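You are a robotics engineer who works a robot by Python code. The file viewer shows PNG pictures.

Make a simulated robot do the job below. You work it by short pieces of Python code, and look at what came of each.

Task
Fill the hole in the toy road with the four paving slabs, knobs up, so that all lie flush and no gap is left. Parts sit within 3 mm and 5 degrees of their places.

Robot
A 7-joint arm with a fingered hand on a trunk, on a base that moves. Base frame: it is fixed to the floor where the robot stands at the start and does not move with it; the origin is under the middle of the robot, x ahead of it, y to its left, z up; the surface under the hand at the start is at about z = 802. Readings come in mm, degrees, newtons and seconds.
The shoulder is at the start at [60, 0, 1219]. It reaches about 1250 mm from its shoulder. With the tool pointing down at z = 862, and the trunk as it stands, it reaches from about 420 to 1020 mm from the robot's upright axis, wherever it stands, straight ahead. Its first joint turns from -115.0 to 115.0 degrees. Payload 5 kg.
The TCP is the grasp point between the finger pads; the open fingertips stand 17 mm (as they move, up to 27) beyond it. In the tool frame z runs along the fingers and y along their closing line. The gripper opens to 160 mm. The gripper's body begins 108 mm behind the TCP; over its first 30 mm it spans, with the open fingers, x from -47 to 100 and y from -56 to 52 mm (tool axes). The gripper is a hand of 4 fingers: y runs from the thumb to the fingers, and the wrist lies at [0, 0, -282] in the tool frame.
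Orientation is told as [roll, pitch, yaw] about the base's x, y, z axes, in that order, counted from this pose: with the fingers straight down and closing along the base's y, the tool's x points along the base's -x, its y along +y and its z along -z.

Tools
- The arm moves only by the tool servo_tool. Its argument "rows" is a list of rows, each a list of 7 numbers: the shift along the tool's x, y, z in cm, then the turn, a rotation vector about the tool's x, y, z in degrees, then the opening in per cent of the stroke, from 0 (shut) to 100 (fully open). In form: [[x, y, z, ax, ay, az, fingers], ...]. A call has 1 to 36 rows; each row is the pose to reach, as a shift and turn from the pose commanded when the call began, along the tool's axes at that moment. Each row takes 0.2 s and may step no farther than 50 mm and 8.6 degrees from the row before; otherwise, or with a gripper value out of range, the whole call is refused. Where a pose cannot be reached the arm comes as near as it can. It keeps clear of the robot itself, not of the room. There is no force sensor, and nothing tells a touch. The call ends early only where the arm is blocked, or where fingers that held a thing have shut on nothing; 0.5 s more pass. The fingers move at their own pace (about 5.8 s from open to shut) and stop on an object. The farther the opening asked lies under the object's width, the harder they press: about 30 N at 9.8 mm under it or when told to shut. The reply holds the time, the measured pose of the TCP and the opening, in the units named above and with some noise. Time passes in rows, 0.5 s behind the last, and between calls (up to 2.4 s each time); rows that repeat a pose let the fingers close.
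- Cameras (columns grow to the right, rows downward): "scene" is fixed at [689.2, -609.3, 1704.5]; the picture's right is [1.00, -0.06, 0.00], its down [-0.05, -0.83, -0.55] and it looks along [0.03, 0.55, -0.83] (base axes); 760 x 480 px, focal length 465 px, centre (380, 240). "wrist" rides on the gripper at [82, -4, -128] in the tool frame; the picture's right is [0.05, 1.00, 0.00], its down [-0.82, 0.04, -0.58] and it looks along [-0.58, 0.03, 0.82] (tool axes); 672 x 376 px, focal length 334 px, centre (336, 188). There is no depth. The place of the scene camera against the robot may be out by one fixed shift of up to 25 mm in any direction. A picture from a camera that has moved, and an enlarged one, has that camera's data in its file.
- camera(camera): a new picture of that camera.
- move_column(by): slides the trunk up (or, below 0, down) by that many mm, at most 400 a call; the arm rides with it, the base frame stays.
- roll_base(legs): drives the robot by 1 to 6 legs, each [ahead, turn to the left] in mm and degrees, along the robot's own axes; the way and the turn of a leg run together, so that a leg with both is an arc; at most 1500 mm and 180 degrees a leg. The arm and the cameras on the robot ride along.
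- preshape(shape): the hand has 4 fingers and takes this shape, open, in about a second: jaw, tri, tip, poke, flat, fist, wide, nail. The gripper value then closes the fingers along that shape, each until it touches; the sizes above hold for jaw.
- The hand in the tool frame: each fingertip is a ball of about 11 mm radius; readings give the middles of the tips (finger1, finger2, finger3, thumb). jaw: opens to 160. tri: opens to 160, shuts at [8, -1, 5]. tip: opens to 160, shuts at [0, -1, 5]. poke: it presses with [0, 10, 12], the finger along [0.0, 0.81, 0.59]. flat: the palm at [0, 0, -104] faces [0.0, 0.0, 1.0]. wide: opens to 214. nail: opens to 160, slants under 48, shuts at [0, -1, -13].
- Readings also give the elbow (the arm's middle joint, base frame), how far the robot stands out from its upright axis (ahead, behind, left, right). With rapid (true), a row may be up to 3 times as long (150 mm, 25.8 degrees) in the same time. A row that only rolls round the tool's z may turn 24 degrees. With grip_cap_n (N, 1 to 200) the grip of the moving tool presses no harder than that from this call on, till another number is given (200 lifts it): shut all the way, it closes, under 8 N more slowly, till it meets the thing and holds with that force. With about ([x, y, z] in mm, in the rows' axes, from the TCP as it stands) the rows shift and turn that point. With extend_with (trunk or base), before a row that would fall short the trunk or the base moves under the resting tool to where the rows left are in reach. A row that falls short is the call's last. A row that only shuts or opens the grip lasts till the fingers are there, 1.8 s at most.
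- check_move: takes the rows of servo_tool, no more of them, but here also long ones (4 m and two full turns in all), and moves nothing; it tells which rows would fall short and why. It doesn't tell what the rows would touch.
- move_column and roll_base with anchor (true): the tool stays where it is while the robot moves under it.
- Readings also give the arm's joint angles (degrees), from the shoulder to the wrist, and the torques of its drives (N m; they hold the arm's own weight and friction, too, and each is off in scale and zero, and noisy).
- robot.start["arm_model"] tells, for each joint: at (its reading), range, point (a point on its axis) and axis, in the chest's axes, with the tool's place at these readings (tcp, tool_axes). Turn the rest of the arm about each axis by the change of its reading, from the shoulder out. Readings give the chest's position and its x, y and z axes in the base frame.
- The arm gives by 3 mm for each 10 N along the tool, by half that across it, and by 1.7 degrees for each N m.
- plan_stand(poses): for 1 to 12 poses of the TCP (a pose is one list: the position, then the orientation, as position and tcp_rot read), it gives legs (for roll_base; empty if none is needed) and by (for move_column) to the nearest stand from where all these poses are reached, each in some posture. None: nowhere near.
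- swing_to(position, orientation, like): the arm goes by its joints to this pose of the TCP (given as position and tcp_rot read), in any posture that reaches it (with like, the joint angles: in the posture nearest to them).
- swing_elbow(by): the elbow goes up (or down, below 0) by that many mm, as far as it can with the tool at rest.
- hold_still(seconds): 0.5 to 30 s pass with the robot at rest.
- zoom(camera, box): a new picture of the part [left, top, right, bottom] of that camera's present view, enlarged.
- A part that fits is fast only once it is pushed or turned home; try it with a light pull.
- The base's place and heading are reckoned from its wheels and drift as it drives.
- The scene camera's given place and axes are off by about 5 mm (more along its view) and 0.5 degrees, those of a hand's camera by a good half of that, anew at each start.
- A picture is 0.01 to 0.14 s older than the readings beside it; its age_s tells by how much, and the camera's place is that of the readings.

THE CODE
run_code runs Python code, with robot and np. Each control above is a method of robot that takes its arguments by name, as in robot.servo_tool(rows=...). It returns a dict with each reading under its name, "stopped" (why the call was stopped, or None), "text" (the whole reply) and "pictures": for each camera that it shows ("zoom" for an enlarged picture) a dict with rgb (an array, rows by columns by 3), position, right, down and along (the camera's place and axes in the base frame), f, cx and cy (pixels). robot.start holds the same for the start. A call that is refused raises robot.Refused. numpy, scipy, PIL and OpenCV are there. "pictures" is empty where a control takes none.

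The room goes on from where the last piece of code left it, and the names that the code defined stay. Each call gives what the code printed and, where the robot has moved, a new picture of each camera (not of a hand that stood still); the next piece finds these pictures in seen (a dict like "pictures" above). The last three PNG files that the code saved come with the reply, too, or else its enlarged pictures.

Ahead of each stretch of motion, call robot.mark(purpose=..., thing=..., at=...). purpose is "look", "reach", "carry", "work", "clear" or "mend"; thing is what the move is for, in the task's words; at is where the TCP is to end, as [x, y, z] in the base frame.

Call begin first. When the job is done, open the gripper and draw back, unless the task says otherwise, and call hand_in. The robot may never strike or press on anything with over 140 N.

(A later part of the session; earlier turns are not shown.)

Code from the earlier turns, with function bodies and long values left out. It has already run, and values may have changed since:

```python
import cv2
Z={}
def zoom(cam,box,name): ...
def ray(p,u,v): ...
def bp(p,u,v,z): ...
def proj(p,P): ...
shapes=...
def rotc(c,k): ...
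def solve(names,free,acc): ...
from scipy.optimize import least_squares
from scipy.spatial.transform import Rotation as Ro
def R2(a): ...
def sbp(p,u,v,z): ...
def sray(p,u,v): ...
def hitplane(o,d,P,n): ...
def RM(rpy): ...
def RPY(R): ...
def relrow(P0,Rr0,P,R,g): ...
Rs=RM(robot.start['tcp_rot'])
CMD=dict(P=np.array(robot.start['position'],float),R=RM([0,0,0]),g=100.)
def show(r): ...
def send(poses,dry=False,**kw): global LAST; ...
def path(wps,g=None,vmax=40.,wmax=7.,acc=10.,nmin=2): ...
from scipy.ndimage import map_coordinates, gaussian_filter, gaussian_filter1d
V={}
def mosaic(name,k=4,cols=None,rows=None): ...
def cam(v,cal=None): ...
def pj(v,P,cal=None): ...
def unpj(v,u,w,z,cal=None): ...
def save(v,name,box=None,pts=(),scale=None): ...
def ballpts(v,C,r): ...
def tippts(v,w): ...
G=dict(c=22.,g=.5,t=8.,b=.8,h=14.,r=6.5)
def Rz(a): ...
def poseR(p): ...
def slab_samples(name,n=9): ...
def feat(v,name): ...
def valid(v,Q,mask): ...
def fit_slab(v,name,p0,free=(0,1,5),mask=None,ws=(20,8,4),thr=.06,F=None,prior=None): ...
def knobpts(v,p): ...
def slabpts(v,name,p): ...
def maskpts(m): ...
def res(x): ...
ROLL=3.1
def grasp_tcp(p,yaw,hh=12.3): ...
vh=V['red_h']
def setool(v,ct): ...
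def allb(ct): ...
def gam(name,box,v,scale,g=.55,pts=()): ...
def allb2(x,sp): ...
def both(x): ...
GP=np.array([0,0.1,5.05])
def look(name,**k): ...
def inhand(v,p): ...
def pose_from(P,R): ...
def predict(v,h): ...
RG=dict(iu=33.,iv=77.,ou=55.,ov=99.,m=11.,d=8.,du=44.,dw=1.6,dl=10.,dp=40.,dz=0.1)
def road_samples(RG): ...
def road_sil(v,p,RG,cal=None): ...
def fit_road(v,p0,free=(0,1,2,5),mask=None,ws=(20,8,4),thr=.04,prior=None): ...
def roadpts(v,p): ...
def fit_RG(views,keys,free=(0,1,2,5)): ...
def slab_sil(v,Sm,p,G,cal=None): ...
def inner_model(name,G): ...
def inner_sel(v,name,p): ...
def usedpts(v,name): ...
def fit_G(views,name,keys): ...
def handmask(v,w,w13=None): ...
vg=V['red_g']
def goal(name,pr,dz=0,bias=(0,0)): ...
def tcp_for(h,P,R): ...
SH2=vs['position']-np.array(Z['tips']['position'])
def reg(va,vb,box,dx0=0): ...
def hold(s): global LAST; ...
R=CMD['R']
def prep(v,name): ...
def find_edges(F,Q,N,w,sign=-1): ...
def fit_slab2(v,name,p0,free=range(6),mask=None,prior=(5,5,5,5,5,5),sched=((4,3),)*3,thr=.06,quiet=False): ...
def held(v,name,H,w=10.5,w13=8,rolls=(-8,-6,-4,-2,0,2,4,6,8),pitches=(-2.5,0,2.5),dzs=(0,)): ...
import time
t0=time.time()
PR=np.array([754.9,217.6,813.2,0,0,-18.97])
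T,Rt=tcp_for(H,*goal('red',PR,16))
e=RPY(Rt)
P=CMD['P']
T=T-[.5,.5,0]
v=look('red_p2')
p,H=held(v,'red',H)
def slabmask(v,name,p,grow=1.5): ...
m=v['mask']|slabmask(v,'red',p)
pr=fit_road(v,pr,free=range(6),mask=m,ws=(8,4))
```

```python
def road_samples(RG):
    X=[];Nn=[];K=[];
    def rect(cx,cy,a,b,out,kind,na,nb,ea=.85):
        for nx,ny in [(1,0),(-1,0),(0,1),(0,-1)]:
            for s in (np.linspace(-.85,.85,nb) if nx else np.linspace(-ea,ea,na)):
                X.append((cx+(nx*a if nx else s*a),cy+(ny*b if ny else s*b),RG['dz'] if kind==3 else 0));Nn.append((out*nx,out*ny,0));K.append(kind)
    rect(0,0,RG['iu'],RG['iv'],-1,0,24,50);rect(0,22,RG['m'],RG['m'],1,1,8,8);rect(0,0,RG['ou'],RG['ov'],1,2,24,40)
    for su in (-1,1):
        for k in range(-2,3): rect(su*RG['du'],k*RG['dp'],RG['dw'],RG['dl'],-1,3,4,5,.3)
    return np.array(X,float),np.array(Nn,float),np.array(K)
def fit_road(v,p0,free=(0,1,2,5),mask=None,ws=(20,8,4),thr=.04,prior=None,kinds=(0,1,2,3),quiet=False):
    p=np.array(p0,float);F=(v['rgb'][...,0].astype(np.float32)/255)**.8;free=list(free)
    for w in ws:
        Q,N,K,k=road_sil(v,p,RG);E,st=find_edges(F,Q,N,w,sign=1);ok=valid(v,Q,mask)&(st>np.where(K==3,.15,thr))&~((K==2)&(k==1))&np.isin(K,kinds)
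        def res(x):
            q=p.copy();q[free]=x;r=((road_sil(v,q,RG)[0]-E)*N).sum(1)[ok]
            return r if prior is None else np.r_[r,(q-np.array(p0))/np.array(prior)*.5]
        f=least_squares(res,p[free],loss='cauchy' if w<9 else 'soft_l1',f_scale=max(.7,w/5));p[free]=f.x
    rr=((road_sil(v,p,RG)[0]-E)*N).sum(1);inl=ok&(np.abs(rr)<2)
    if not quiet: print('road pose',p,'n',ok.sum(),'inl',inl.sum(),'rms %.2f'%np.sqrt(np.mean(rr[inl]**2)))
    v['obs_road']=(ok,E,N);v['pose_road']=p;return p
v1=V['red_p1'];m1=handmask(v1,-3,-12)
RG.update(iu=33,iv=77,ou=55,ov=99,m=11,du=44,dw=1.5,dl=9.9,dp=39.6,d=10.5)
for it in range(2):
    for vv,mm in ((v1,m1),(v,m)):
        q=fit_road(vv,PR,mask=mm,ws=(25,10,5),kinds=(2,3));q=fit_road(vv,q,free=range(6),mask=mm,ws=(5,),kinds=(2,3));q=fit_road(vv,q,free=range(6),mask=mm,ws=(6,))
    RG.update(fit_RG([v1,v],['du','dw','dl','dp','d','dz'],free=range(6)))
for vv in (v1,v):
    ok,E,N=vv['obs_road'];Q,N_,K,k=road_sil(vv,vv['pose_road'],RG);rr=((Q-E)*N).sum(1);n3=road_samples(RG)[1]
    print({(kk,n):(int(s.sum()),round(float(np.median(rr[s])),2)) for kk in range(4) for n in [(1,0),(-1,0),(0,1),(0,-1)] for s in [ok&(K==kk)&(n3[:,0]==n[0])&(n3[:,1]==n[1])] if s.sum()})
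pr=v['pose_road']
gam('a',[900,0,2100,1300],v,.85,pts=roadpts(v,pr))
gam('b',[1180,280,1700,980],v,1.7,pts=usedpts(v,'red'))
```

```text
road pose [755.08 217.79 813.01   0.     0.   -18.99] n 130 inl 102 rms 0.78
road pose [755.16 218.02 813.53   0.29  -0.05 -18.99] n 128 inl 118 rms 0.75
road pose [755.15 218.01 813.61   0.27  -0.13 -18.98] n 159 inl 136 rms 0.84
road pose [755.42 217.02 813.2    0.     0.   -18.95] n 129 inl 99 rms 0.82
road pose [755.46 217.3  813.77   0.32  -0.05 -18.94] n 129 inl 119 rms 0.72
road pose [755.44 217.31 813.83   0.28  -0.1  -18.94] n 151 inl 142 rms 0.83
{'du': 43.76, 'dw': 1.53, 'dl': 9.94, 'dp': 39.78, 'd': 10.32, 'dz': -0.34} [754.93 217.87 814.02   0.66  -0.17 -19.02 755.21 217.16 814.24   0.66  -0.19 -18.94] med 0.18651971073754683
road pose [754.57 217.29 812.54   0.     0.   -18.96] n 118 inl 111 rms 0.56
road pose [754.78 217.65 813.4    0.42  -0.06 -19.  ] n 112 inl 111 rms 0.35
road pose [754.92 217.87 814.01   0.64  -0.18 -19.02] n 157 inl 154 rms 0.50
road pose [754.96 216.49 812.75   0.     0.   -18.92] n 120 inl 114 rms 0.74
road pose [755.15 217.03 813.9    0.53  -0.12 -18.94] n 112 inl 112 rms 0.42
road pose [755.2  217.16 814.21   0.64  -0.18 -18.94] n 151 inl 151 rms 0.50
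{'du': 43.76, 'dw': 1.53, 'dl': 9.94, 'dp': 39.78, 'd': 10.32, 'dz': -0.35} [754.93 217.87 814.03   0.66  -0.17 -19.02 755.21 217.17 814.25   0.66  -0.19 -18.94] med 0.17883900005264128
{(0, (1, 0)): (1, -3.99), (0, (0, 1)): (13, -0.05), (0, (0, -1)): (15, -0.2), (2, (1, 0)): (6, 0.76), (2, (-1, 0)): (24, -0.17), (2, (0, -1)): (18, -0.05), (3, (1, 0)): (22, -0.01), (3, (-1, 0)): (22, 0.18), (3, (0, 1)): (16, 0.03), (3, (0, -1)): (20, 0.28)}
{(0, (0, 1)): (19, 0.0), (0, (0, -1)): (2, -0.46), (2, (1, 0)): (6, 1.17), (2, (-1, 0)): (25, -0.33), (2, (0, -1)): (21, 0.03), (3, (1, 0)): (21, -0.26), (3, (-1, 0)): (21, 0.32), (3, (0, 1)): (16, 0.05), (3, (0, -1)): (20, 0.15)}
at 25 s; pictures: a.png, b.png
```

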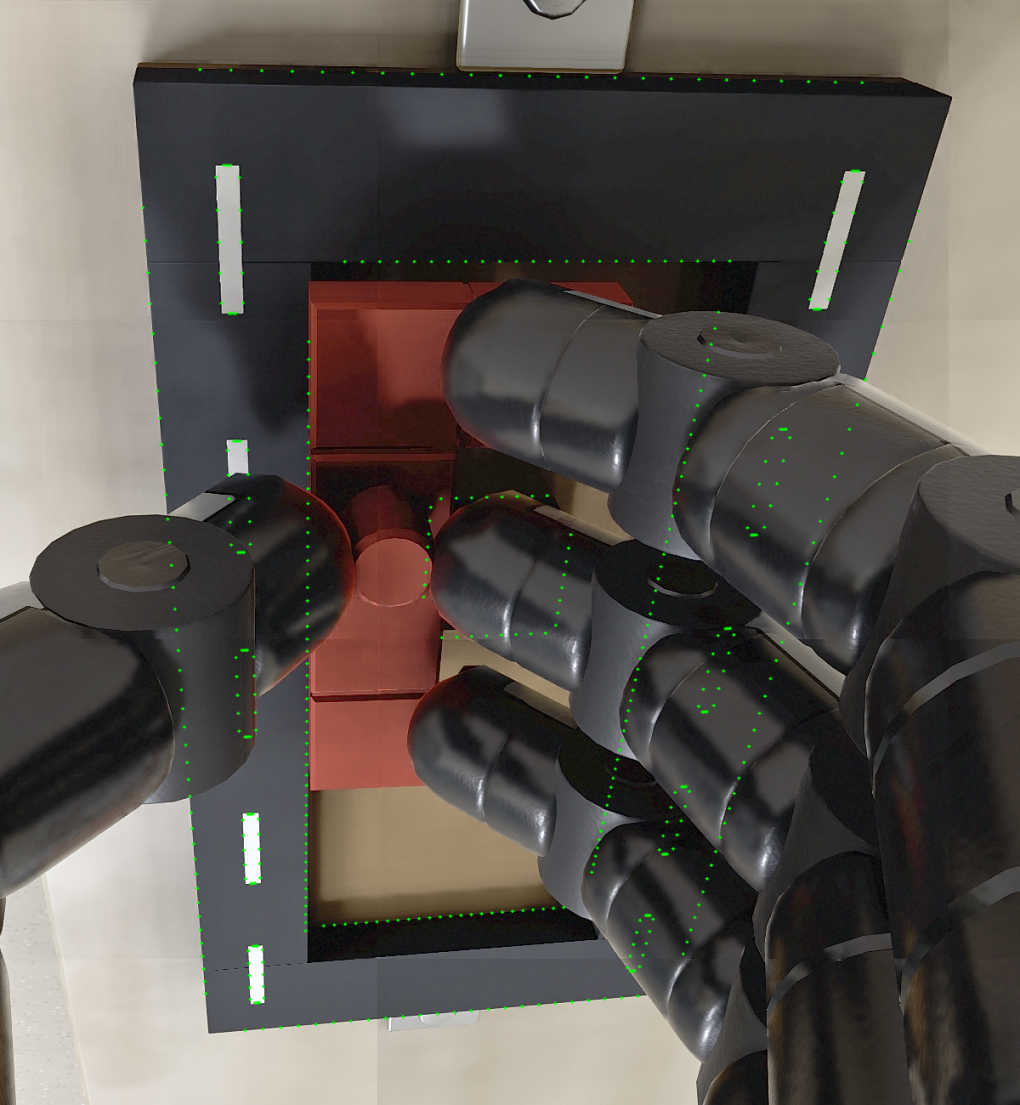

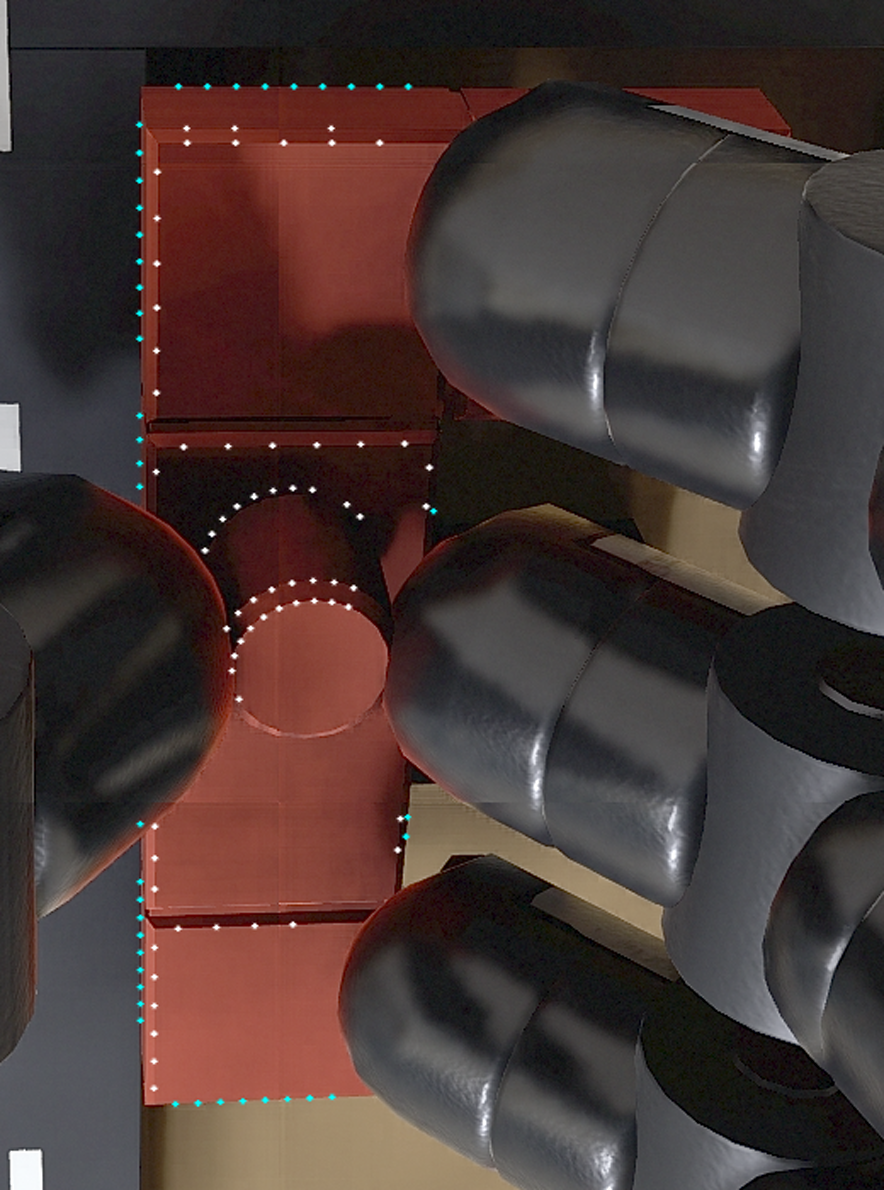

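```python
def feat(v,name):
    I=v['rgb'].astype(np.float32);r,g,b=I[...,0],I[...,1],I[...,2];s=r+g+b+30
    return dict(red=lambda:(r-g)/130,yellow=lambda:(r+g-2*b)/300,blue=lambda:(b-r)/130,grey=lambda:(b-r)/80,lum=lambda:s/600)[name]()
for vv in V.values(): vv.pop('Fred',None)
flat=['red_h','red_g','red_c','red_g2','red_c2','red_c3'];ww=[24,24,12,22,12,12]
for it in range(2):
    for n_,w in zip(flat,ww): fit_slab2(V[n_],'red',V[n_]['pose_red']*[1,1,1,0,0,1],free=(0,1,2,5),mask=handmask(V[n_],w),quiet=True)
    G.update(fit_G([V[n_] for n_ in flat],'red',['g','t','b','h','r','bk']))
p,H=held(v,'red',H,rolls=(-3,-1.5,0,1.5),pitches=(0,))
zoom('scene',[345,128,445,204],'sp2');zoom('scene',[362,135,412,172],'sp2b');
```

```text
{'g': 0.44, 't': 9.03, 'b': 0.7, 'h': 14.02, 'r': 6.4, 'bk': 0.99} [696.09   1.23 809.31  31.29 696.09  -0.01 808.85  31.26 696.61  -0.4  809.67  32.75 696.39  -1.1  808.3   29.2  696.71  -1.8  808.48  30.62 696.94
  -1.78 808.5   30.95] med 0.17069504262869478
{'g': 0.44, 't': 9.03, 'b': 0.7, 'h': 13.99, 'r': 6.39, 'bk': 0.98} [696.09   1.23 809.3   31.29 696.09  -0.01 808.85  31.26 696.61  -0.4  809.67  32.75 696.39  -1.1  808.3   29.2  696.71  -1.8  808.48  30.62 696.94
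  -1.78 808.5   30.95] med 0.1695808531328394
scores [83, 83, 82, 82]
red pose [747.42 265.27 828.07  -0.69  -1.98 -18.65] n 40 68 inl 98 rms 0.38 score 82 sd [0.01 0.04 0.07 0.04 0.09 0.03]
in hand [ 0.47  0.36 18.02] [91.09 -2.26  0.63]
sp2 (480, 760, 3) {'position': array([ 689.2, -609.3, 1704.5]), 'right': array([ 1.  , -0.06,  0.  ]), 'down': array([-0.05, -0.83, -0.55]), 'along': array([ 0.03,  0.55, -0.83]), 'f': 2935.0, 'cx': 285.3, 'cy': 707.4, 'age_s': 0.127}
sp2b (480, 760, 3) {'position': array([ 689.2, -609.3, 1704.5]), 'right': array([ 1.  , -0.06,  0.  ]), 'down': array([-0.05, -0.83, -0.55]), 'along': array([ 0.03,  0.55, -0.83]), 'f': 6028.7, 'cx': 289.2, 'cy': 1362.2, 'age_s': 0.127}
at 25 s; pictures: sp2.png, sp2b.png
```

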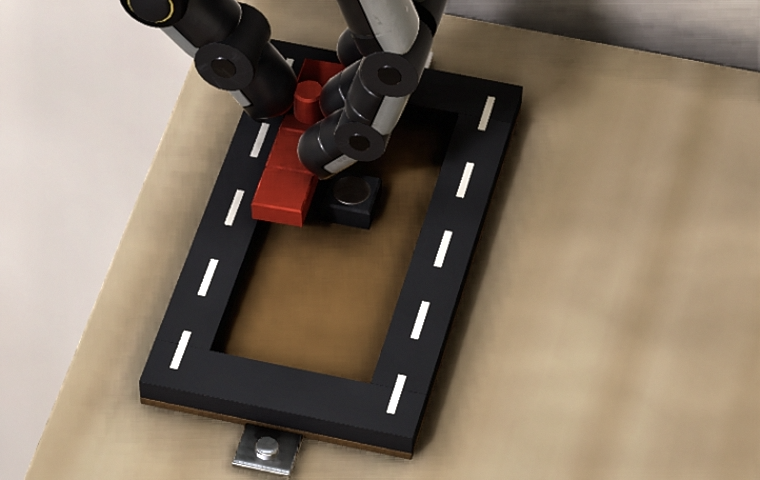

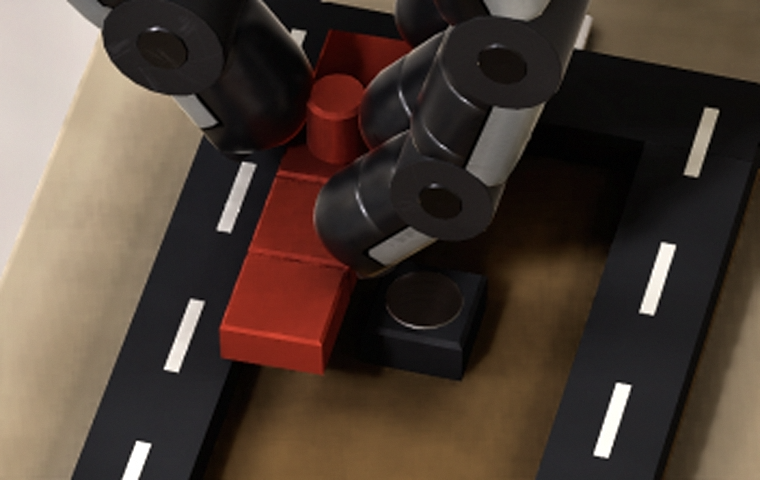

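```python
def scene_mosaic(name,box=(340,120,440,204),k=8):
    # one enlarged picture of the road
    p=robot.zoom(camera='scene',box=list(box))['pictures']['zoom'];s=dict(p);s['position']=np.array(p['position'])+SH2;Z[name]=s;return s
def tooled(s,v): s['tcp']=v['tcp'];s['R']=v['R'];return s
def shifted(s,d): return dict(s,position=s['position']+d)
RG.update(iu=33.2,iv=77.2,ou=55.2,ov=99.2,m=10.7,du=44,dw=1.53,dl=10,dp=40,d=10,dz=0.1)
s=tooled(scene_mosaic('s_red',(345,128,445,204)),v)
vr=dict(Z['road']);vr['position']=np.array(vr['position'])+SH2
q=fit_road(vr,[753.5,215,813,0,0,-18.7],free=(0,1,5),ws=(8,4,3));dS=np.r_[pr[:2]-q[:2],0];print(dS)
s=shifted(s,dS);vr=shifted(vr,dS)
ms=cv2.dilate(handmask(s,10.5,8),np.ones((5,5)));ms[:60]=1
def rres(vv,q,g):
    ok,E,N=vv['obs_road'];return ((road_sil(vv,q,g)[0]-E)*N).sum(1)[ok]
def sres(vv,name,q):
    Sm,E,N,oki,Ei,Ni=vv['o2_'+name];X=inner_model(name,G)[0]
    return np.r_[((slab_sil(vv,Sm,q,G)[0]-E)*N).sum(1),((pj(vv,X[oki]@poseR(q).T+q[:3])-Ei[oki])*Ni[oki]).sum(1)]
def s1res(vv,name,q):
    Sm,E,N=vv['obs_'+name];return ((slab_sil(vv,Sm,q,G)[0]-E)*N).sum(1)
q0=np.r_[pr[:2],813,0,0,-18.7]
fit_road(vr,q0,free=(0,1,5),ws=(4,3));fit_road(s,q0,free=(0,1,5),mask=ms|slabmask(s,'red',p,3),ws=(6,3))
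fit_slab(s,'red',p,free=(0,1,5),mask=ms,ws=(8,4,3))
keys=['iu','iv','ou','ov','m','du','dw','dl','dp','d'];n=len(keys)
def rots(s,a): # turn the scene camera about the road's middle
    R=Ro.from_rotvec(a[3:],degrees=True).as_matrix();c=np.array([755,217,813.])
    return dict(s,position=c+R@(s['position']-c)+a[:3],right=R@s['right'],down=R@s['down'],along=R@s['along'])
def res(x):
    g=dict(RG,**dict(zip(keys,x[:n])));qr=x[n:n+6];qs=x[n+6:n+12];a=x[n+12:n+18];q1=x[n+18:]
    return np.r_[rres(v,qr,g),sres(v,'red',qs),rres(rots(s,a),qr,g),rres(rots(vr,a),qr,g),s1res(rots(s,a),'red',qs),rres(v1,q1,g),qr[3:5]/.15,q1[3:5]/.15,a[:3]/15,a[3:]/.8]
f=least_squares(res,np.r_[[RG[k] for k in keys],pr,p,np.zeros(6),v1['pose_road']],loss='soft_l1',f_scale=.5);x=f.x
print({k:round(float(a),2) for k,a in zip(keys,x)});print(x[n:].reshape(-1,6),np.median(np.abs(f.fun)))
def rel(name,qr,qs):
    P,R=goal(name,qr);Rr=poseR(qr);Rs_=poseR(qs)
    bot=Rr.T@(qs[:3]+Rs_@[0,0,-9]-P);rv=Ro.from_matrix(Rr.T@Rs_@R.T@Rr).as_rotvec(degrees=True)
    print('underside offset (u,v,over road top)',bot,'turn',rv);return bot,rv
rel('red',x[n:n+6],x[n+6:n+12]);g=dict(RG,**dict(zip(keys,x[:n])))
for vv,q in ((v,x[n:n+6]),(rots(vr,x[n+12:n+18]),x[n:n+6])):
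    ok,E,N=vv['obs_road'];Q,N_,K,k=road_sil(vv,q,g);rr=((Q-E)*N).sum(1);n3=road_samples(RG)[1]
    print({(kk,n_):(int(s_.sum()),round(float(np.median(rr[s_])),2)) for kk in range(4) for n_ in [(1,0),(-1,0),(0,1),(0,-1)] for s_ in [ok&(K==kk)&(n3[:,0]==n_[0])&(n3[:,1]==n_[1])] if s_.sum()})
```

```text
road pose [753.73 214.09 813.     0.     0.   -18.71] n 396 inl 354 rms 0.73
[1.48 3.07 0.  ]
road pose [755.21 217.16 813.     0.     0.   -18.71] n 397 inl 354 rms 0.73
road pose [755.58 218.53 813.     0.     0.   -18.7 ] n 268 inl 240 rms 0.67
red pose [747.34 268.49 828.07  -0.69  -1.98 -18.5 ] n 42 inl 42 rms 0.22
{'iu': 33.27, 'iv': 77.26, 'ou': 56.13, 'ov': 99.78, 'm': 10.53, 'du': 44.64, 'dw': 1.58, 'dl': 10.09, 'dp': 40.01, 'd': 10.03}
[[755.64 215.53 811.6    0.06   0.05 -18.93]
 [747.41 265.29 828.11  -0.67  -1.96 -18.66]
 [ -0.87 -14.64  12.03   0.11   0.33  -0.21]
 [755.15 216.32 811.3    0.02  -0.01 -18.96]] 0.1653717444212756
underside offset (u,v,over road top) [-1.61  0.4   7.46] turn [-0.05 -2.14  0.27]
{(0, (0, 1)): (19, 0.1), (0, (0, -1)): (2, -0.21), (2, (1, 0)): (6, 0.17), (2, (-1, 0)): (25, -0.08), (2, (0, -1)): (21, -0.0), (3, (1, 0)): (21, -0.19), (3, (-1, 0)): (21, -0.1), (3, (0, 1)): (16, -0.12), (3, (0, -1)): (20, -0.04)}
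{(0, (1, 0)): (31, -0.28), (0, (-1, 0)): (49, 0.19), (0, (0, 1)): (21, 0.25), (0, (0, -1)): (24, 0.07), (1, (1, 0)): (7, -0.61), (1, (-1, 0)): (8, 0.23), (1, (0, 1)): (8, 1.31), (1, (0, -1)): (8, 0.01), (2, (-1, 0)): (40, 0.11), (2, (0, 1)): (24, 0.1), (3, (1, 0)): (50, 0.32), (3, (-1, 0)): (50, 0.2), (3, (0, 1)): (40, 0.25), (3, (0, -1)): (37, 0.22)}
at 25 s; pictures: 263_zoom.png
```

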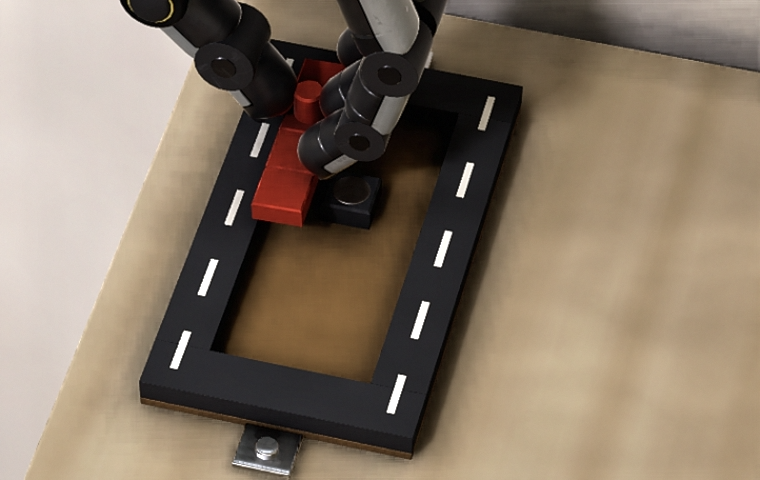

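```python
RG.update(g);pr=x[n:n+6].copy();p=x[n+6:n+12].copy();SA=x[n+12:n+18].copy();PR=np.array([755.4,215.9,811.5,0,0,-18.95])
G.update(t=9.65,bb=.7)
def move_slab(v,name,p,pr,dz,bias=(0,0),gain=1.):
    H=inhand(v,p);T,Rt=tcp_for(H,*goal(name,pr,dz,bias))
    return CMD['P']+(T-v['tcp']),Rt@v['R'].T@CMD['R']
def lerp(Pn,Rn,fxy,fz,g=None):
    P,R=CMD['P'],CMD['R'];rv=Ro.from_matrix(Rn@R.T).as_rotvec()
    return [(P+(Pn-P)*[a,a,b],Ro.from_rotvec(rv*a).as_matrix()@R,CMD['g'] if g is None else g) for a,b in zip(fxy,fz)]
PLACED={}
def measure(tag,name,H,**k):
    v=look(tag);p,H=held(v,name,H,**k);m=v['mask']|slabmask(v,name,p)
    q=fit_road(v,PR,mask=m,ws=(25,10,5),kinds=(2,3),prior=(5,5,1,1,1,1),quiet=True)
    for n_ in PLACED: m=m|slabmask(v,n_,pose_from(*goal(n_,q)),2)
    q=fit_road(v,q,free=range(6),mask=m,ws=(5,4),prior=(5,5,1,.1,.1,1));rel(name,q,p)
    return v,p,H,q
robot.mark(purpose='carry',thing='red paving slab',at=[748,266,831])
Pn,Rn=move_slab(v,'red',p,pr,11.3,(0,0))
r=send(lerp(Pn,Rn,[.5,.9,1,1],[.25,.65,.92,1]))
v,p,H,pr=measure('red_p3','red',H,rolls=(-3,-1.5,0,1.5,3),pitches=(0,))
gam('a',[900,0,2100,1300],v,.85,pts=usedpts(v,'red')+roadpts(v,pr))
```

```text
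t 26.5 stopped None pos [748.1, 265.8, 842.6] rot [5.3, -0.3, -110.3] grip 13.2
 cmd [747.71 265.3  841.78] [   5.23   -0.54 -110.33] tips [[29.8, 16.5, 5.0], [-0.4, 17.1, 6.3], [-30.0, 16.2, 5.3], [0.3, -15.2, 3.0]]
 q [-29.5, 53.9, -9.8, 92.7, 7.9, 30.4, 37.5] tau [0.35, -46.45, -5.12, -6.91, -0.38, -0.3, -0.1] elbow [440.0, 205.6, 1477.6] chest [-0.5, 0.2, 1219.5]
scores [71, 70, 70, 70, 69]
red pose [749.03 265.73 823.61   0.35  -0.34 -19.29] n 40 68 inl 92 rms 0.45 score 70 sd [0.02 0.04 0.08 0.05 0.11 0.04]
in hand [ 0.51  0.4  18.  ] [91.1  -2.07  0.71]
road pose [755.26 216.71 811.99   0.07   0.02 -19.02] n 152 inl 150 rms 0.22
underside offset (u,v,over road top) [0.17 0.39 2.55] turn [ 0.38 -0.24 -0.27]
at 26 s; pictures: scene, wrist, a.png
```

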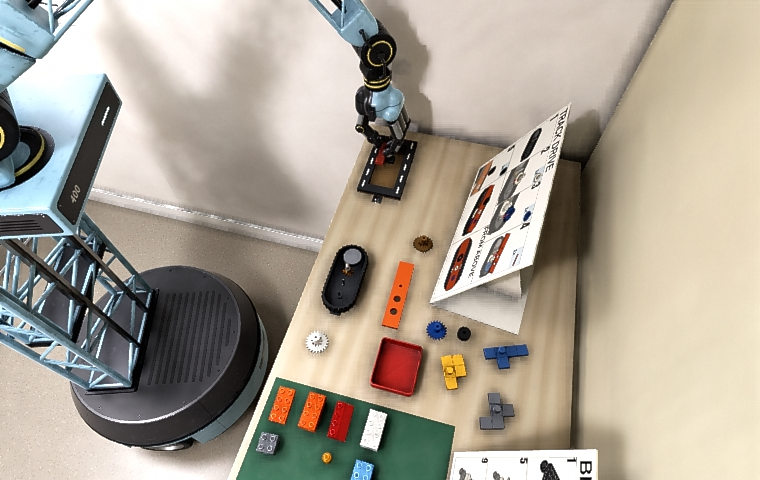

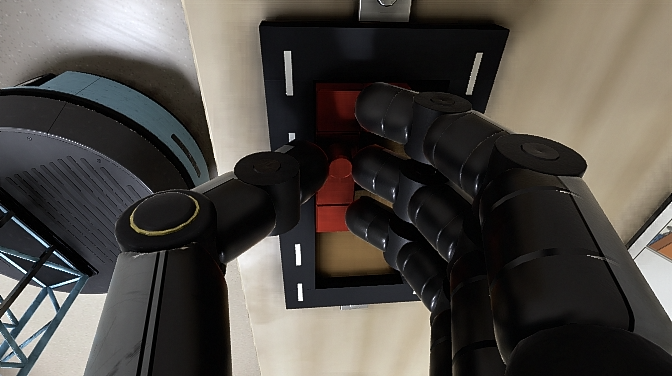

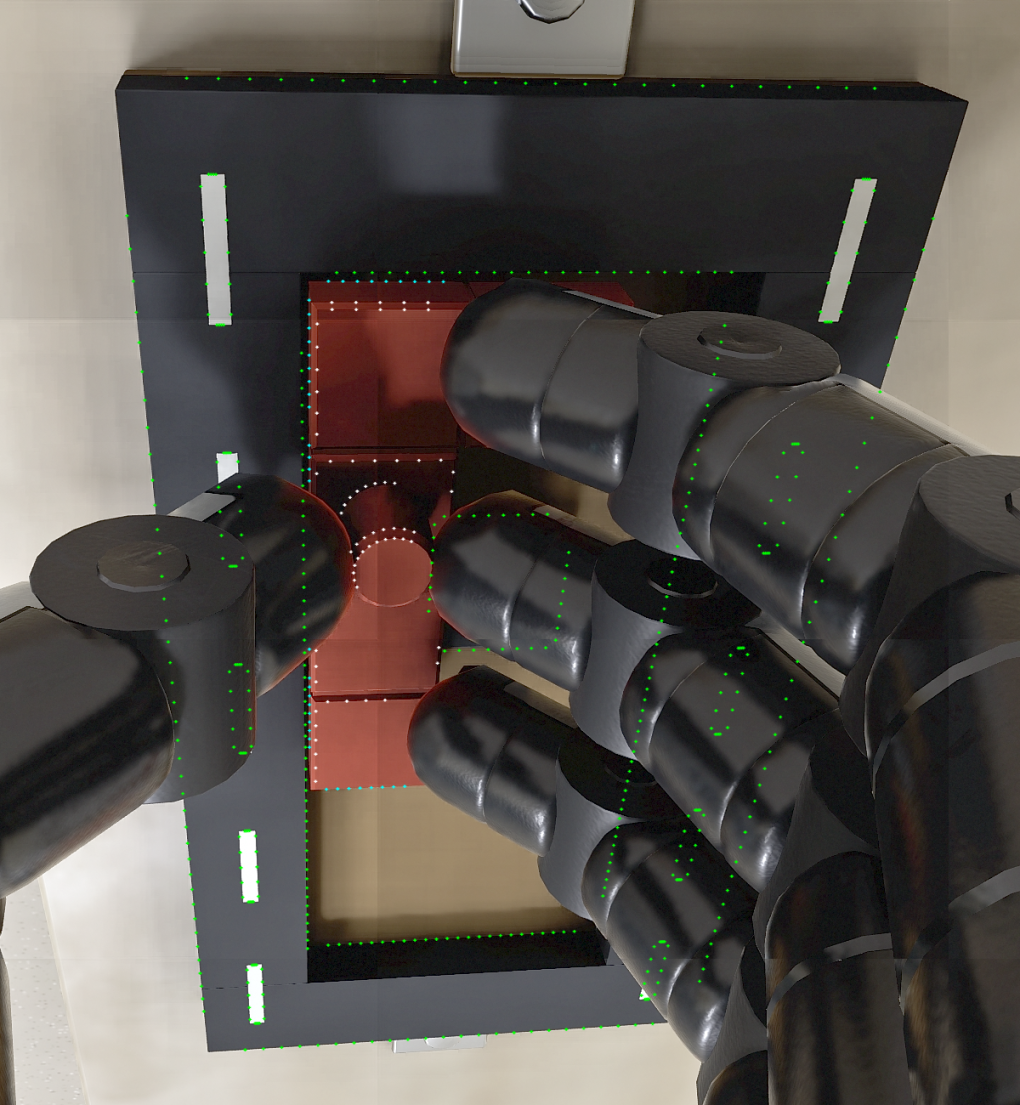

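```python
Pn,Rn=move_slab(v,'red',p,pr,2.0,(0,0.1))
r=send(lerp(Pn,Rn,[.8,1,1,1,1],[.1,.3,.6,.87,1]))
v,p,H,pr=measure('red_p4','red',H,rolls=(-3,-1.5,0,1.5,3),pitches=(-2,0,2))
gam('a',[900,0,2100,1300],v,.85,pts=usedpts(v,'red'));zoom('scene',[352,135,422,180],'sp');
```

```text
t 27.9 stopped None pos [748.0, 266.1, 833.8] rot [4.9, -0.8, -110.3] grip 13.2
 cmd [747.62 265.22 832.24] [   5.     -0.92 -110.05] tips [[29.8, 16.5, 5.0], [-0.1, 16.4, 5.8], [-30.0, 16.2, 5.3], [0.3, -15.2, 3.0]]
 q [-29.5, 54.9, -9.8, 92.0, 7.9, 30.8, 37.6] tau [0.9, -43.81, -5.14, -5.11, -0.45, 0.01, -0.26] elbow [438.3, 205.5, 1473.9] chest [-0.8, 0.1, 1219.5]
scores [55, 54, 54, 48, 46, 45, 45, 41]
red pose [748.68 263.66 815.49  -0.03   0.31 -19.14] n 29 63 inl 78 rms 0.54 score 55 sd [0.02 0.07 0.12 0.05 0.09 0.04]
in hand [ 0.47  0.71 17.95] [91.17 -2.18  0.68]
road pose [755.57 215.24 812.62   0.06   0.02 -18.92] n 153 inl 153 rms 0.19
underside offset (u,v,over road top) [-0.25 -0.46 -6.19] turn [-0.18  0.24 -0.22]
sp (480, 760, 3) {'position': array([ 689.2, -609.3, 1704.5]), 'right': array([ 1.  , -0.06,  0.  ]), 'down': array([-0.05, -0.83, -0.55]), 'along': array([ 0.03,  0.55, -0.83]), 'f': 4957.0, 'cx': 305.3, 'cy': 1120.0, 'age_s': 0.121}
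at 28 s; pictures: scene, wrist, a.png, sp.png
```

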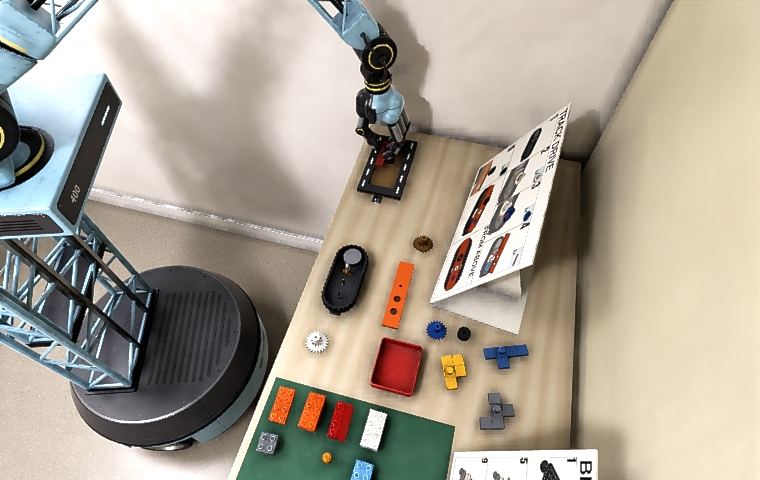

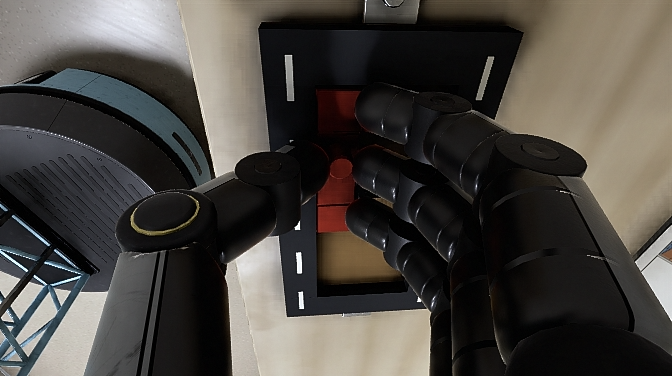

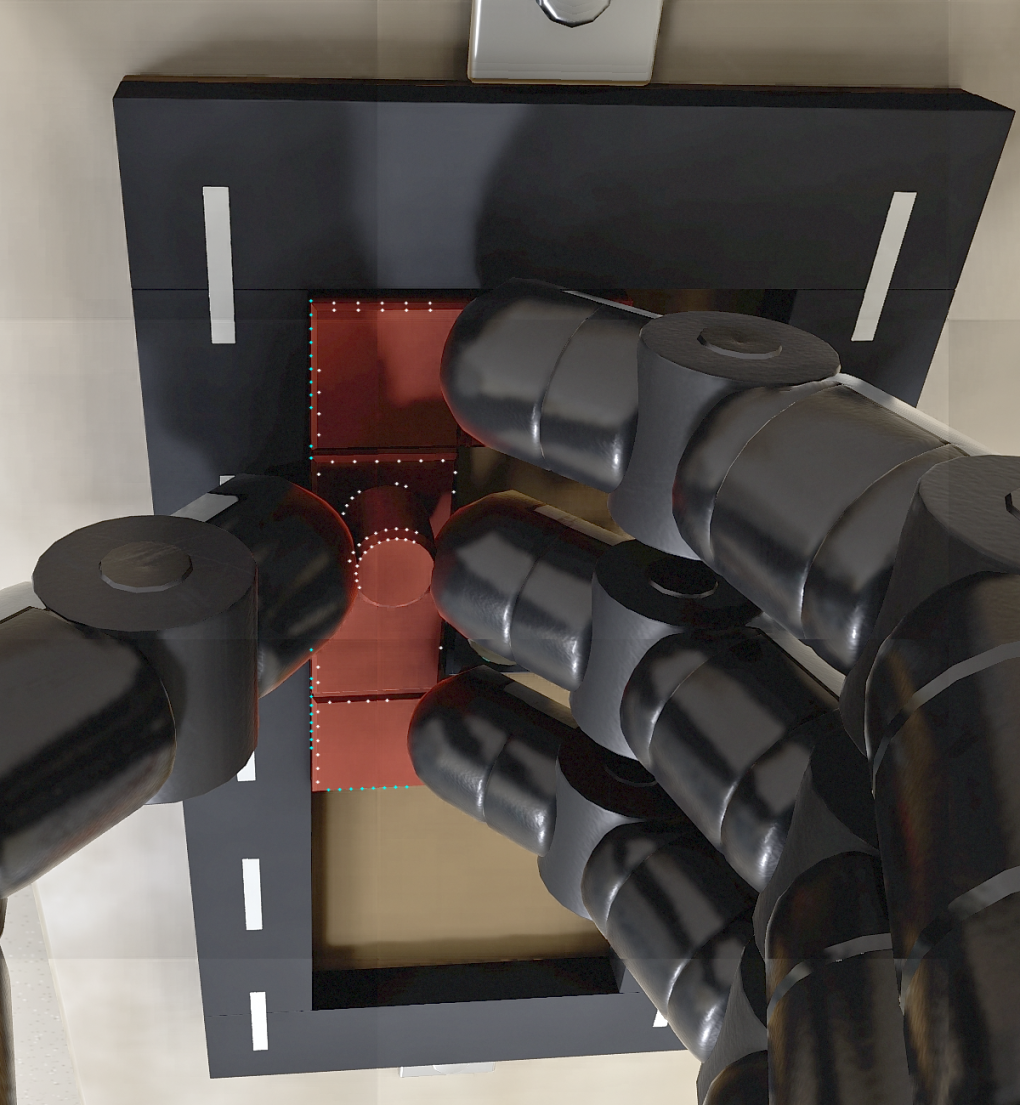

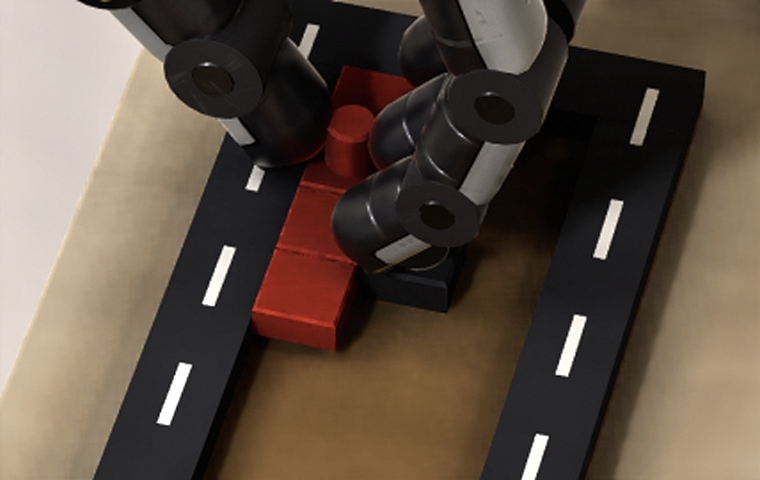

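```python
def release(dv=(0,0),down=1.2,up=28,g=22/1.6):
    P=CMD['P']+Rz(PR[5])@np.array([dv[0],dv[1],-down]);R=CMD['R']
    robot.mark(purpose='clear',thing=THING,at=(P+[0,0,up]).tolist())
    return send([(P,R,0),(P,R,g),(P+[0,0,1.5],R,g),(P+[0,0,6],R,g),(P+[0,0,up*.55],R,g),(P+[0,0,up*.87],R,g),(P+[0,0,up],R,g)])
THING='red paving slab'
r=release((0,.5))
def check_placed(tag,names,w=22):
    v=look(tag);m=handmask(v,w);mm=m.copy()
    q=fit_road(v,PR,mask=m,ws=(25,10,5),kinds=(2,3),prior=(5,5,1,1,1,1),quiet=True)
    for n_ in set(names)|set(PLACED): mm|=slabmask(v,n_,pose_from(*goal(n_,q)),2)
    q=fit_road(v,q,free=range(6),mask=mm,ws=(5,4),prior=(5,5,1,.1,.1,1));pts=[]
    t_,bb_=G['t'],G['bb'];G.update(t=1.4,bb=.7)
    for n_ in names:
        out=[]
        for du in (-.5,0,.5):
            for dv in (-.6,0,.6):
                p=fit_slab2(v,n_,pose_from(*goal(n_,q,0,(du,dv))),mask=m,prior=(3,3,1,.5,.5,2),quiet=True);out.append((v['score'],p))
        p=fit_slab2(v,n_,max(out,key=lambda a:a[0])[1],mask=m,prior=(3,3,1,.5,.5,2));rel(n_,q,p);PLACED[n_]=p;pts+=usedpts(v,n_)
    G.update(t=t_,bb=bb_);return v,pts
v,pts=check_placed('red_done',['red'])
gam('a',[900,0,2100,1300],v,.85,pts=pts);zoom('scene',[352,135,422,180],'sp');
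```

```text
t 30.4 stopped None pos [748.5, 266.2, 858.3] rot [5.0, -0.9, -110.3] grip 22.3
 cmd [747.78 265.69 859.04] [   5.     -0.92 -110.05] tips [[29.6, 21.2, 6.0], [-0.8, 21.1, 6.0], [-30.3, 21.0, 5.9], [0.2, -24.6, 3.9]]
 q [-29.9, 52.7, -10.3, 92.6, 7.6, 32.4, 37.8] tau [-0.23, -45.14, -4.96, -6.64, -0.36, -0.11, -0.13] elbow [429.7, 205.0, 1488.6] chest [-0.7, -0.0, 1219.5]
road pose [754.68 216.02 813.46   0.16   0.14 -19.01] n 166 inl 166 rms 0.22
red pose [748.78 264.45 814.02   0.25   0.08 -19.47] n 93 128 inl 211 rms 0.28 score 191 sd [0.01 0.03 0.07 0.05 0.07 0.02]
underside offset (u,v,over road top) [ 0.64 -0.11 -8.59] turn [ 0.1  -0.03 -0.47]
sp (480, 760, 3) {'position': array([ 689.2, -609.3, 1704.5]), 'right': array([ 1.  , -0.06,  0.  ]), 'down': array([-0.05, -0.83, -0.55]), 'along': array([ 0.03,  0.55, -0.83]), 'f': 4957.0, 'cx': 305.3, 'cy': 1120.0, 'age_s': 0.116}
at 30 s; pictures: scene, wrist, a.png, sp.png
```

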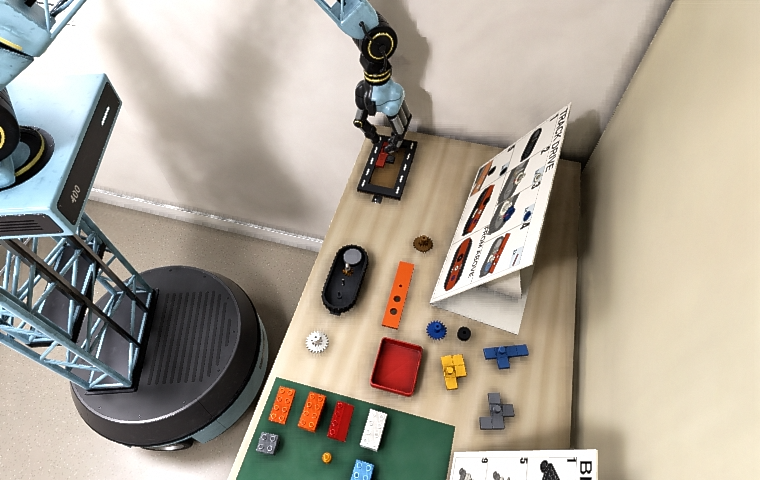

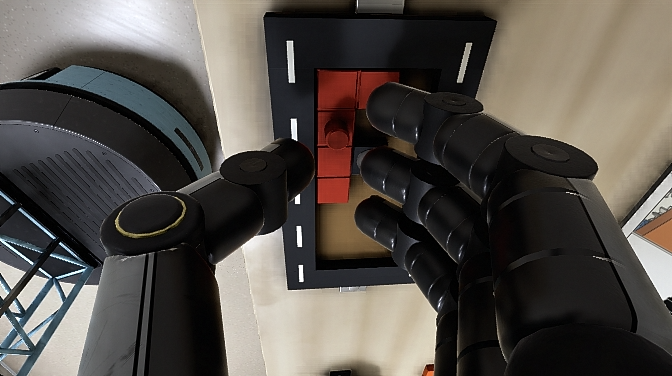

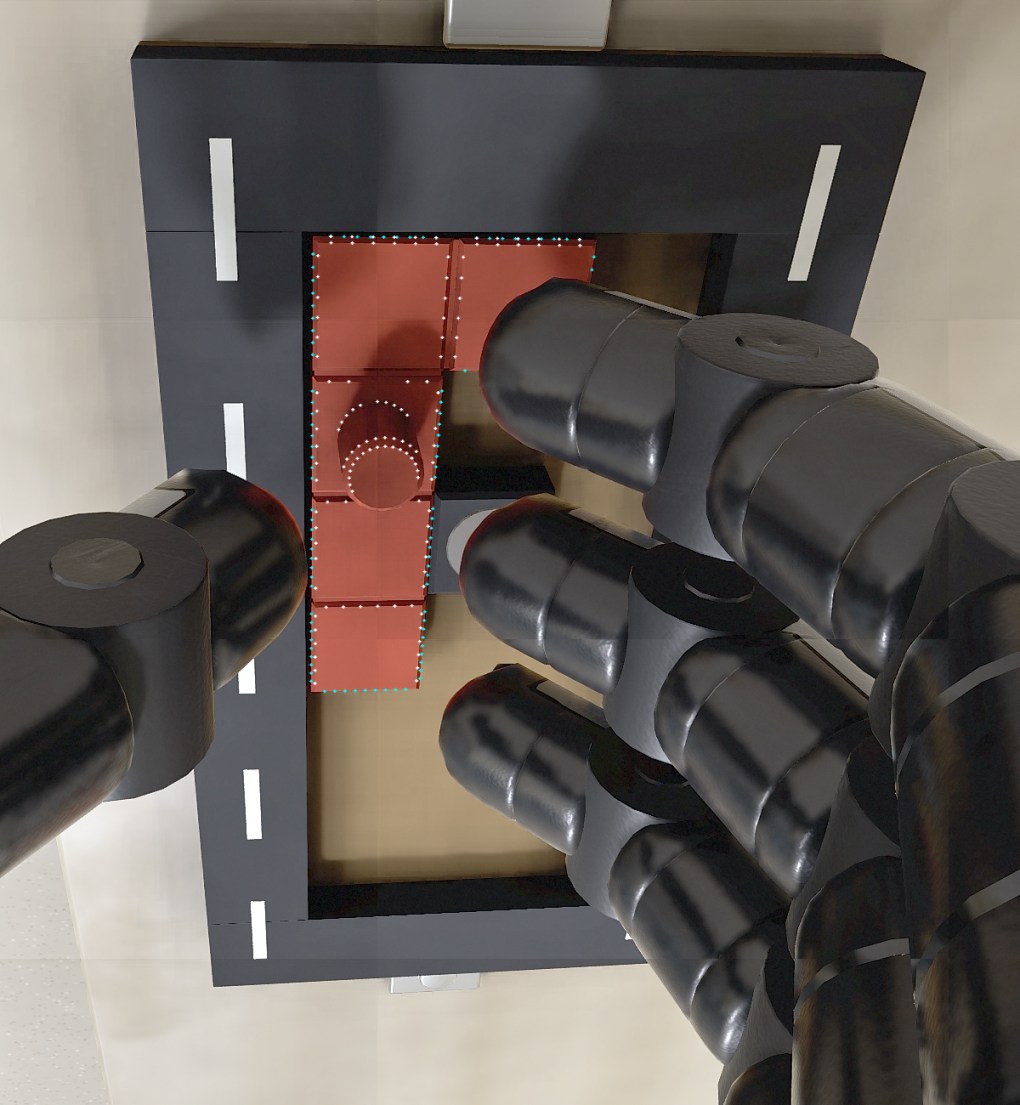

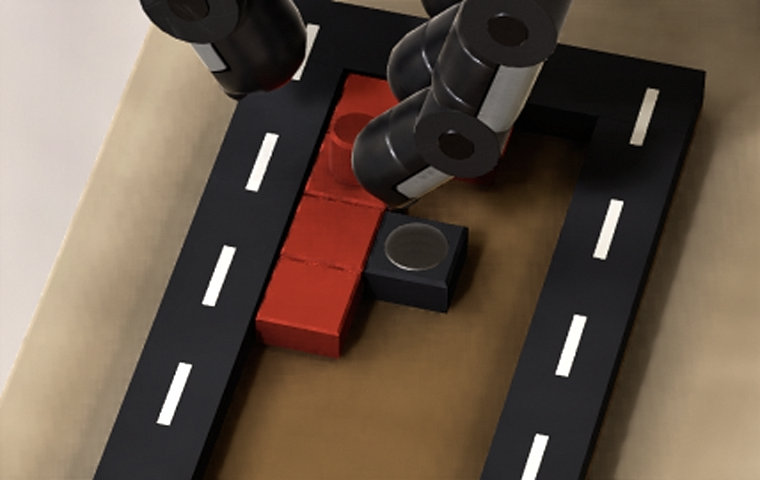

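```python
v4=V['red_p4']
def tool_ray(v,u,w):
    o,Rc=cam(v);d=Rc@np.array([(u+.5-v['cx'])/v['f'],(w+.5-v['cy'])/v['f'],1]);return v['R'].T@(o-v['tcp']),v['R'].T@d
def onx(v,u,w,x):
    o,d=tool_ray(v,u,w);return o+d*(x-o[0])/d[0]
for xx in (13.5,15.5): print('thumb dip',[onx(v4,900+a/.85,b/.85,xx) for a,b in [(146,572),(34,580),(256,570),(150,516),(135,629)]])
for xx in (41.5,43): print('f1 dip',[onx(v4,900+a/.85,b/.85,xx) for a,b in [(738,346),(640,335),(838,362),(725,311)]])
def tri(rays):
    A=np.zeros((3,3));b=np.zeros(3)
    for o,d in rays:
        d=d/np.linalg.norm(d);M=np.eye(3)-np.outer(d,d);A+=M;b+=M@o
    P=np.linalg.solve(A,b);return P,[round(float(np.linalg.norm(np.cross(P-o,d/np.linalg.norm(d)))),1) for o,d in rays]
def sview(n_,tcp,R): return dict(Z[n_],position=np.array([689.2,-609.3,1704.5])+SH2,tcp=np.array(tcp),R=R)
h2=sview('hand2',robot.start['position'],Rs);h3=sview('hand3',vh['tcp'],vh['R']);h4=sview('tips',vg['tcp'],vg['R'])
print('box low outer corner',tri([tool_ray(h2,435,221),tool_ray(h3,420,319)]),tri([tool_ray(h2,443,191),tool_ray(h3,436,309)]))
print('box top outer',tri([tool_ray(h2,417,196),tool_ray(h3,418,282)]),tri([tool_ray(h2,426,166),tool_ray(h3,434,273)]))
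# joint 6 housing from the view over the red slab
ax=np.array([-.16,.987,0]);Wc=vh['tcp']+[0,0,282]
o,d=ray(h3,380,120);print('j6 cap',tri([(o,d),(Wc,ax)])[0]-Wc);o,d=ray(h3,385,131);print('clip',tri([(o,d),(Wc,ax)])[0]-Wc)
print('radius',(436-310)/2*np.linalg.norm(Wc-h3['position'])/h3['f'])
for n_,pic,p0 in (('yellow','sy',[829.1,-336.1,809,0,0,2.66]),('grey','sg',[905.3,-413,809,0,0,-3.1]),('blue','sb',[937.2,-302.8,809,0,0,1.8])):
    w_=dict(Z['w'+n_[0]]);q=fit_slab(w_,n_,np.array(p0)+[1,0,0,0,0,0],ws=(15,8,4));print(fit_slab(w_,n_,q,free=(0,1,2,5),ws=(5,4)))
```

```text
thumb dip [array([ 13.5 , -27.33, -19.63]), array([ 13.5 , -39.26, -22.33]), array([ 13.5 , -15.03, -18.15]), array([ 13.5 , -28.97,  -6.82]), array([ 13.5 , -26.61, -30.9 ])]
thumb dip [array([ 15.5 , -26.68, -22.79]), array([ 15.5 , -38.26, -25.41]), array([ 15.5 , -14.73, -21.34]), array([ 15.5 , -28.27, -10.34]), array([ 15.5 , -25.98, -33.73])]
f1 dip [array([ 41.5 ,  35.06, -14.71]), array([ 41.5 ,  25.1 , -12.94]), array([ 41.5 ,  44.58, -17.84]), array([41.5 , 36.45, -3.81])]
f1 dip [array([ 43.  ,  33.62, -18.85]), array([ 43.  ,  24.01, -17.16]), array([ 43.  ,  42.79, -21.87]), array([43.  , 34.95, -8.35])]
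box low outer corner (array([ -63.63,   -3.04, -119.28]), [1.8, 1.8]) (array([ -67.9 ,    6.7 , -127.16]), [2.1, 2.1])
box top outer (array([ -67.57,   -7.45, -163.76]), [2.1, 2.1]) (array([ -71.74,    1.76, -170.3 ]), [2.4, 2.4])
j6 cap [  7.01 -42.46   0.02]
clip [  8.87 -51.24   0.11]
radius 36.668556004000635
yellow pose [ 831.32 -335.7   809.      0.      0.      2.32] n 86 inl 68 rms 0.93
yellow pose [ 835.05 -334.49  805.36    0.      0.      2.4 ] n 86 inl 86 rms 0.30
[ 835.05 -334.49  805.36    0.      0.      2.4 ]
grey pose [ 907.52 -412.98  809.      0.      0.     -3.71] n 104 inl 99 rms 1.00
grey pose [ 911.94 -412.76  805.42    0.      0.     -3.44] n 103 inl 101 rms 0.28
[ 911.94 -412.76  805.42    0.      0.     -3.44]
blue pose [ 940.17 -302.36  809.      0.      0.      1.33] n 104 inl 94 rms 1.02
blue pose [ 946.46 -300.63  803.99    0.      0.      1.51] n 104 inl 102 rms 0.33
[ 946.46 -300.63  803.99    0.      0.      1.51]
at 30 s; pictures: none, as the robot has not moved
```

```python
THING='grey paving slab'
robot.mark(purpose='reach',thing=THING,at=[910,-413,826])
ps=path([[738,130,905,ROLL,0,-106],[738,-150,915,ROLL,0,-99],[812,-350,905,ROLL,0,-94],[908,-412.8,868,ROLL,0,-93.5]],vmax=46,acc=9)
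send(ps,dry=True);r=send(ps)
v=look('grey_h')
p0=np.array([910.5,-412.8,808,0,0,-3.45])
gam('a',[850,100,1950,1100],v,.9,pts=slabpts(v,'grey',p0))
```

```text
22 every row is in reach
fingertips at the last pose, as now bent (base frame): [[931.0, -384.0, 863.0], [929.0, -414.0, 863.0], [928.0, -444.0, 863.0], [884.0, -411.0, 862.0]]
t 35.3 stopped None pos [907.2, -412.2, 868.1] rot [3.1, 0.2, -93.7] grip 22.3
 cmd [ 908.  -412.8  868. ] [  3.1   0.  -93.5] tips [[29.6, 21.2, 6.0], [-0.8, 21.1, 6.0], [-30.3, 21.0, 5.9], [0.2, -24.6, 3.9]]
 q [26.7, 75.0, 1.3, 40.2, 0.1, 62.0, -22.7] tau [-0.01, -57.19, -1.33, -11.26, -0.21, -0.18, -0.17] elbow [502.0, -220.7, 1303.9] chest [1.3, -0.4, 1218.7]
at 35 s; pictures: scene, wrist, a.png
```

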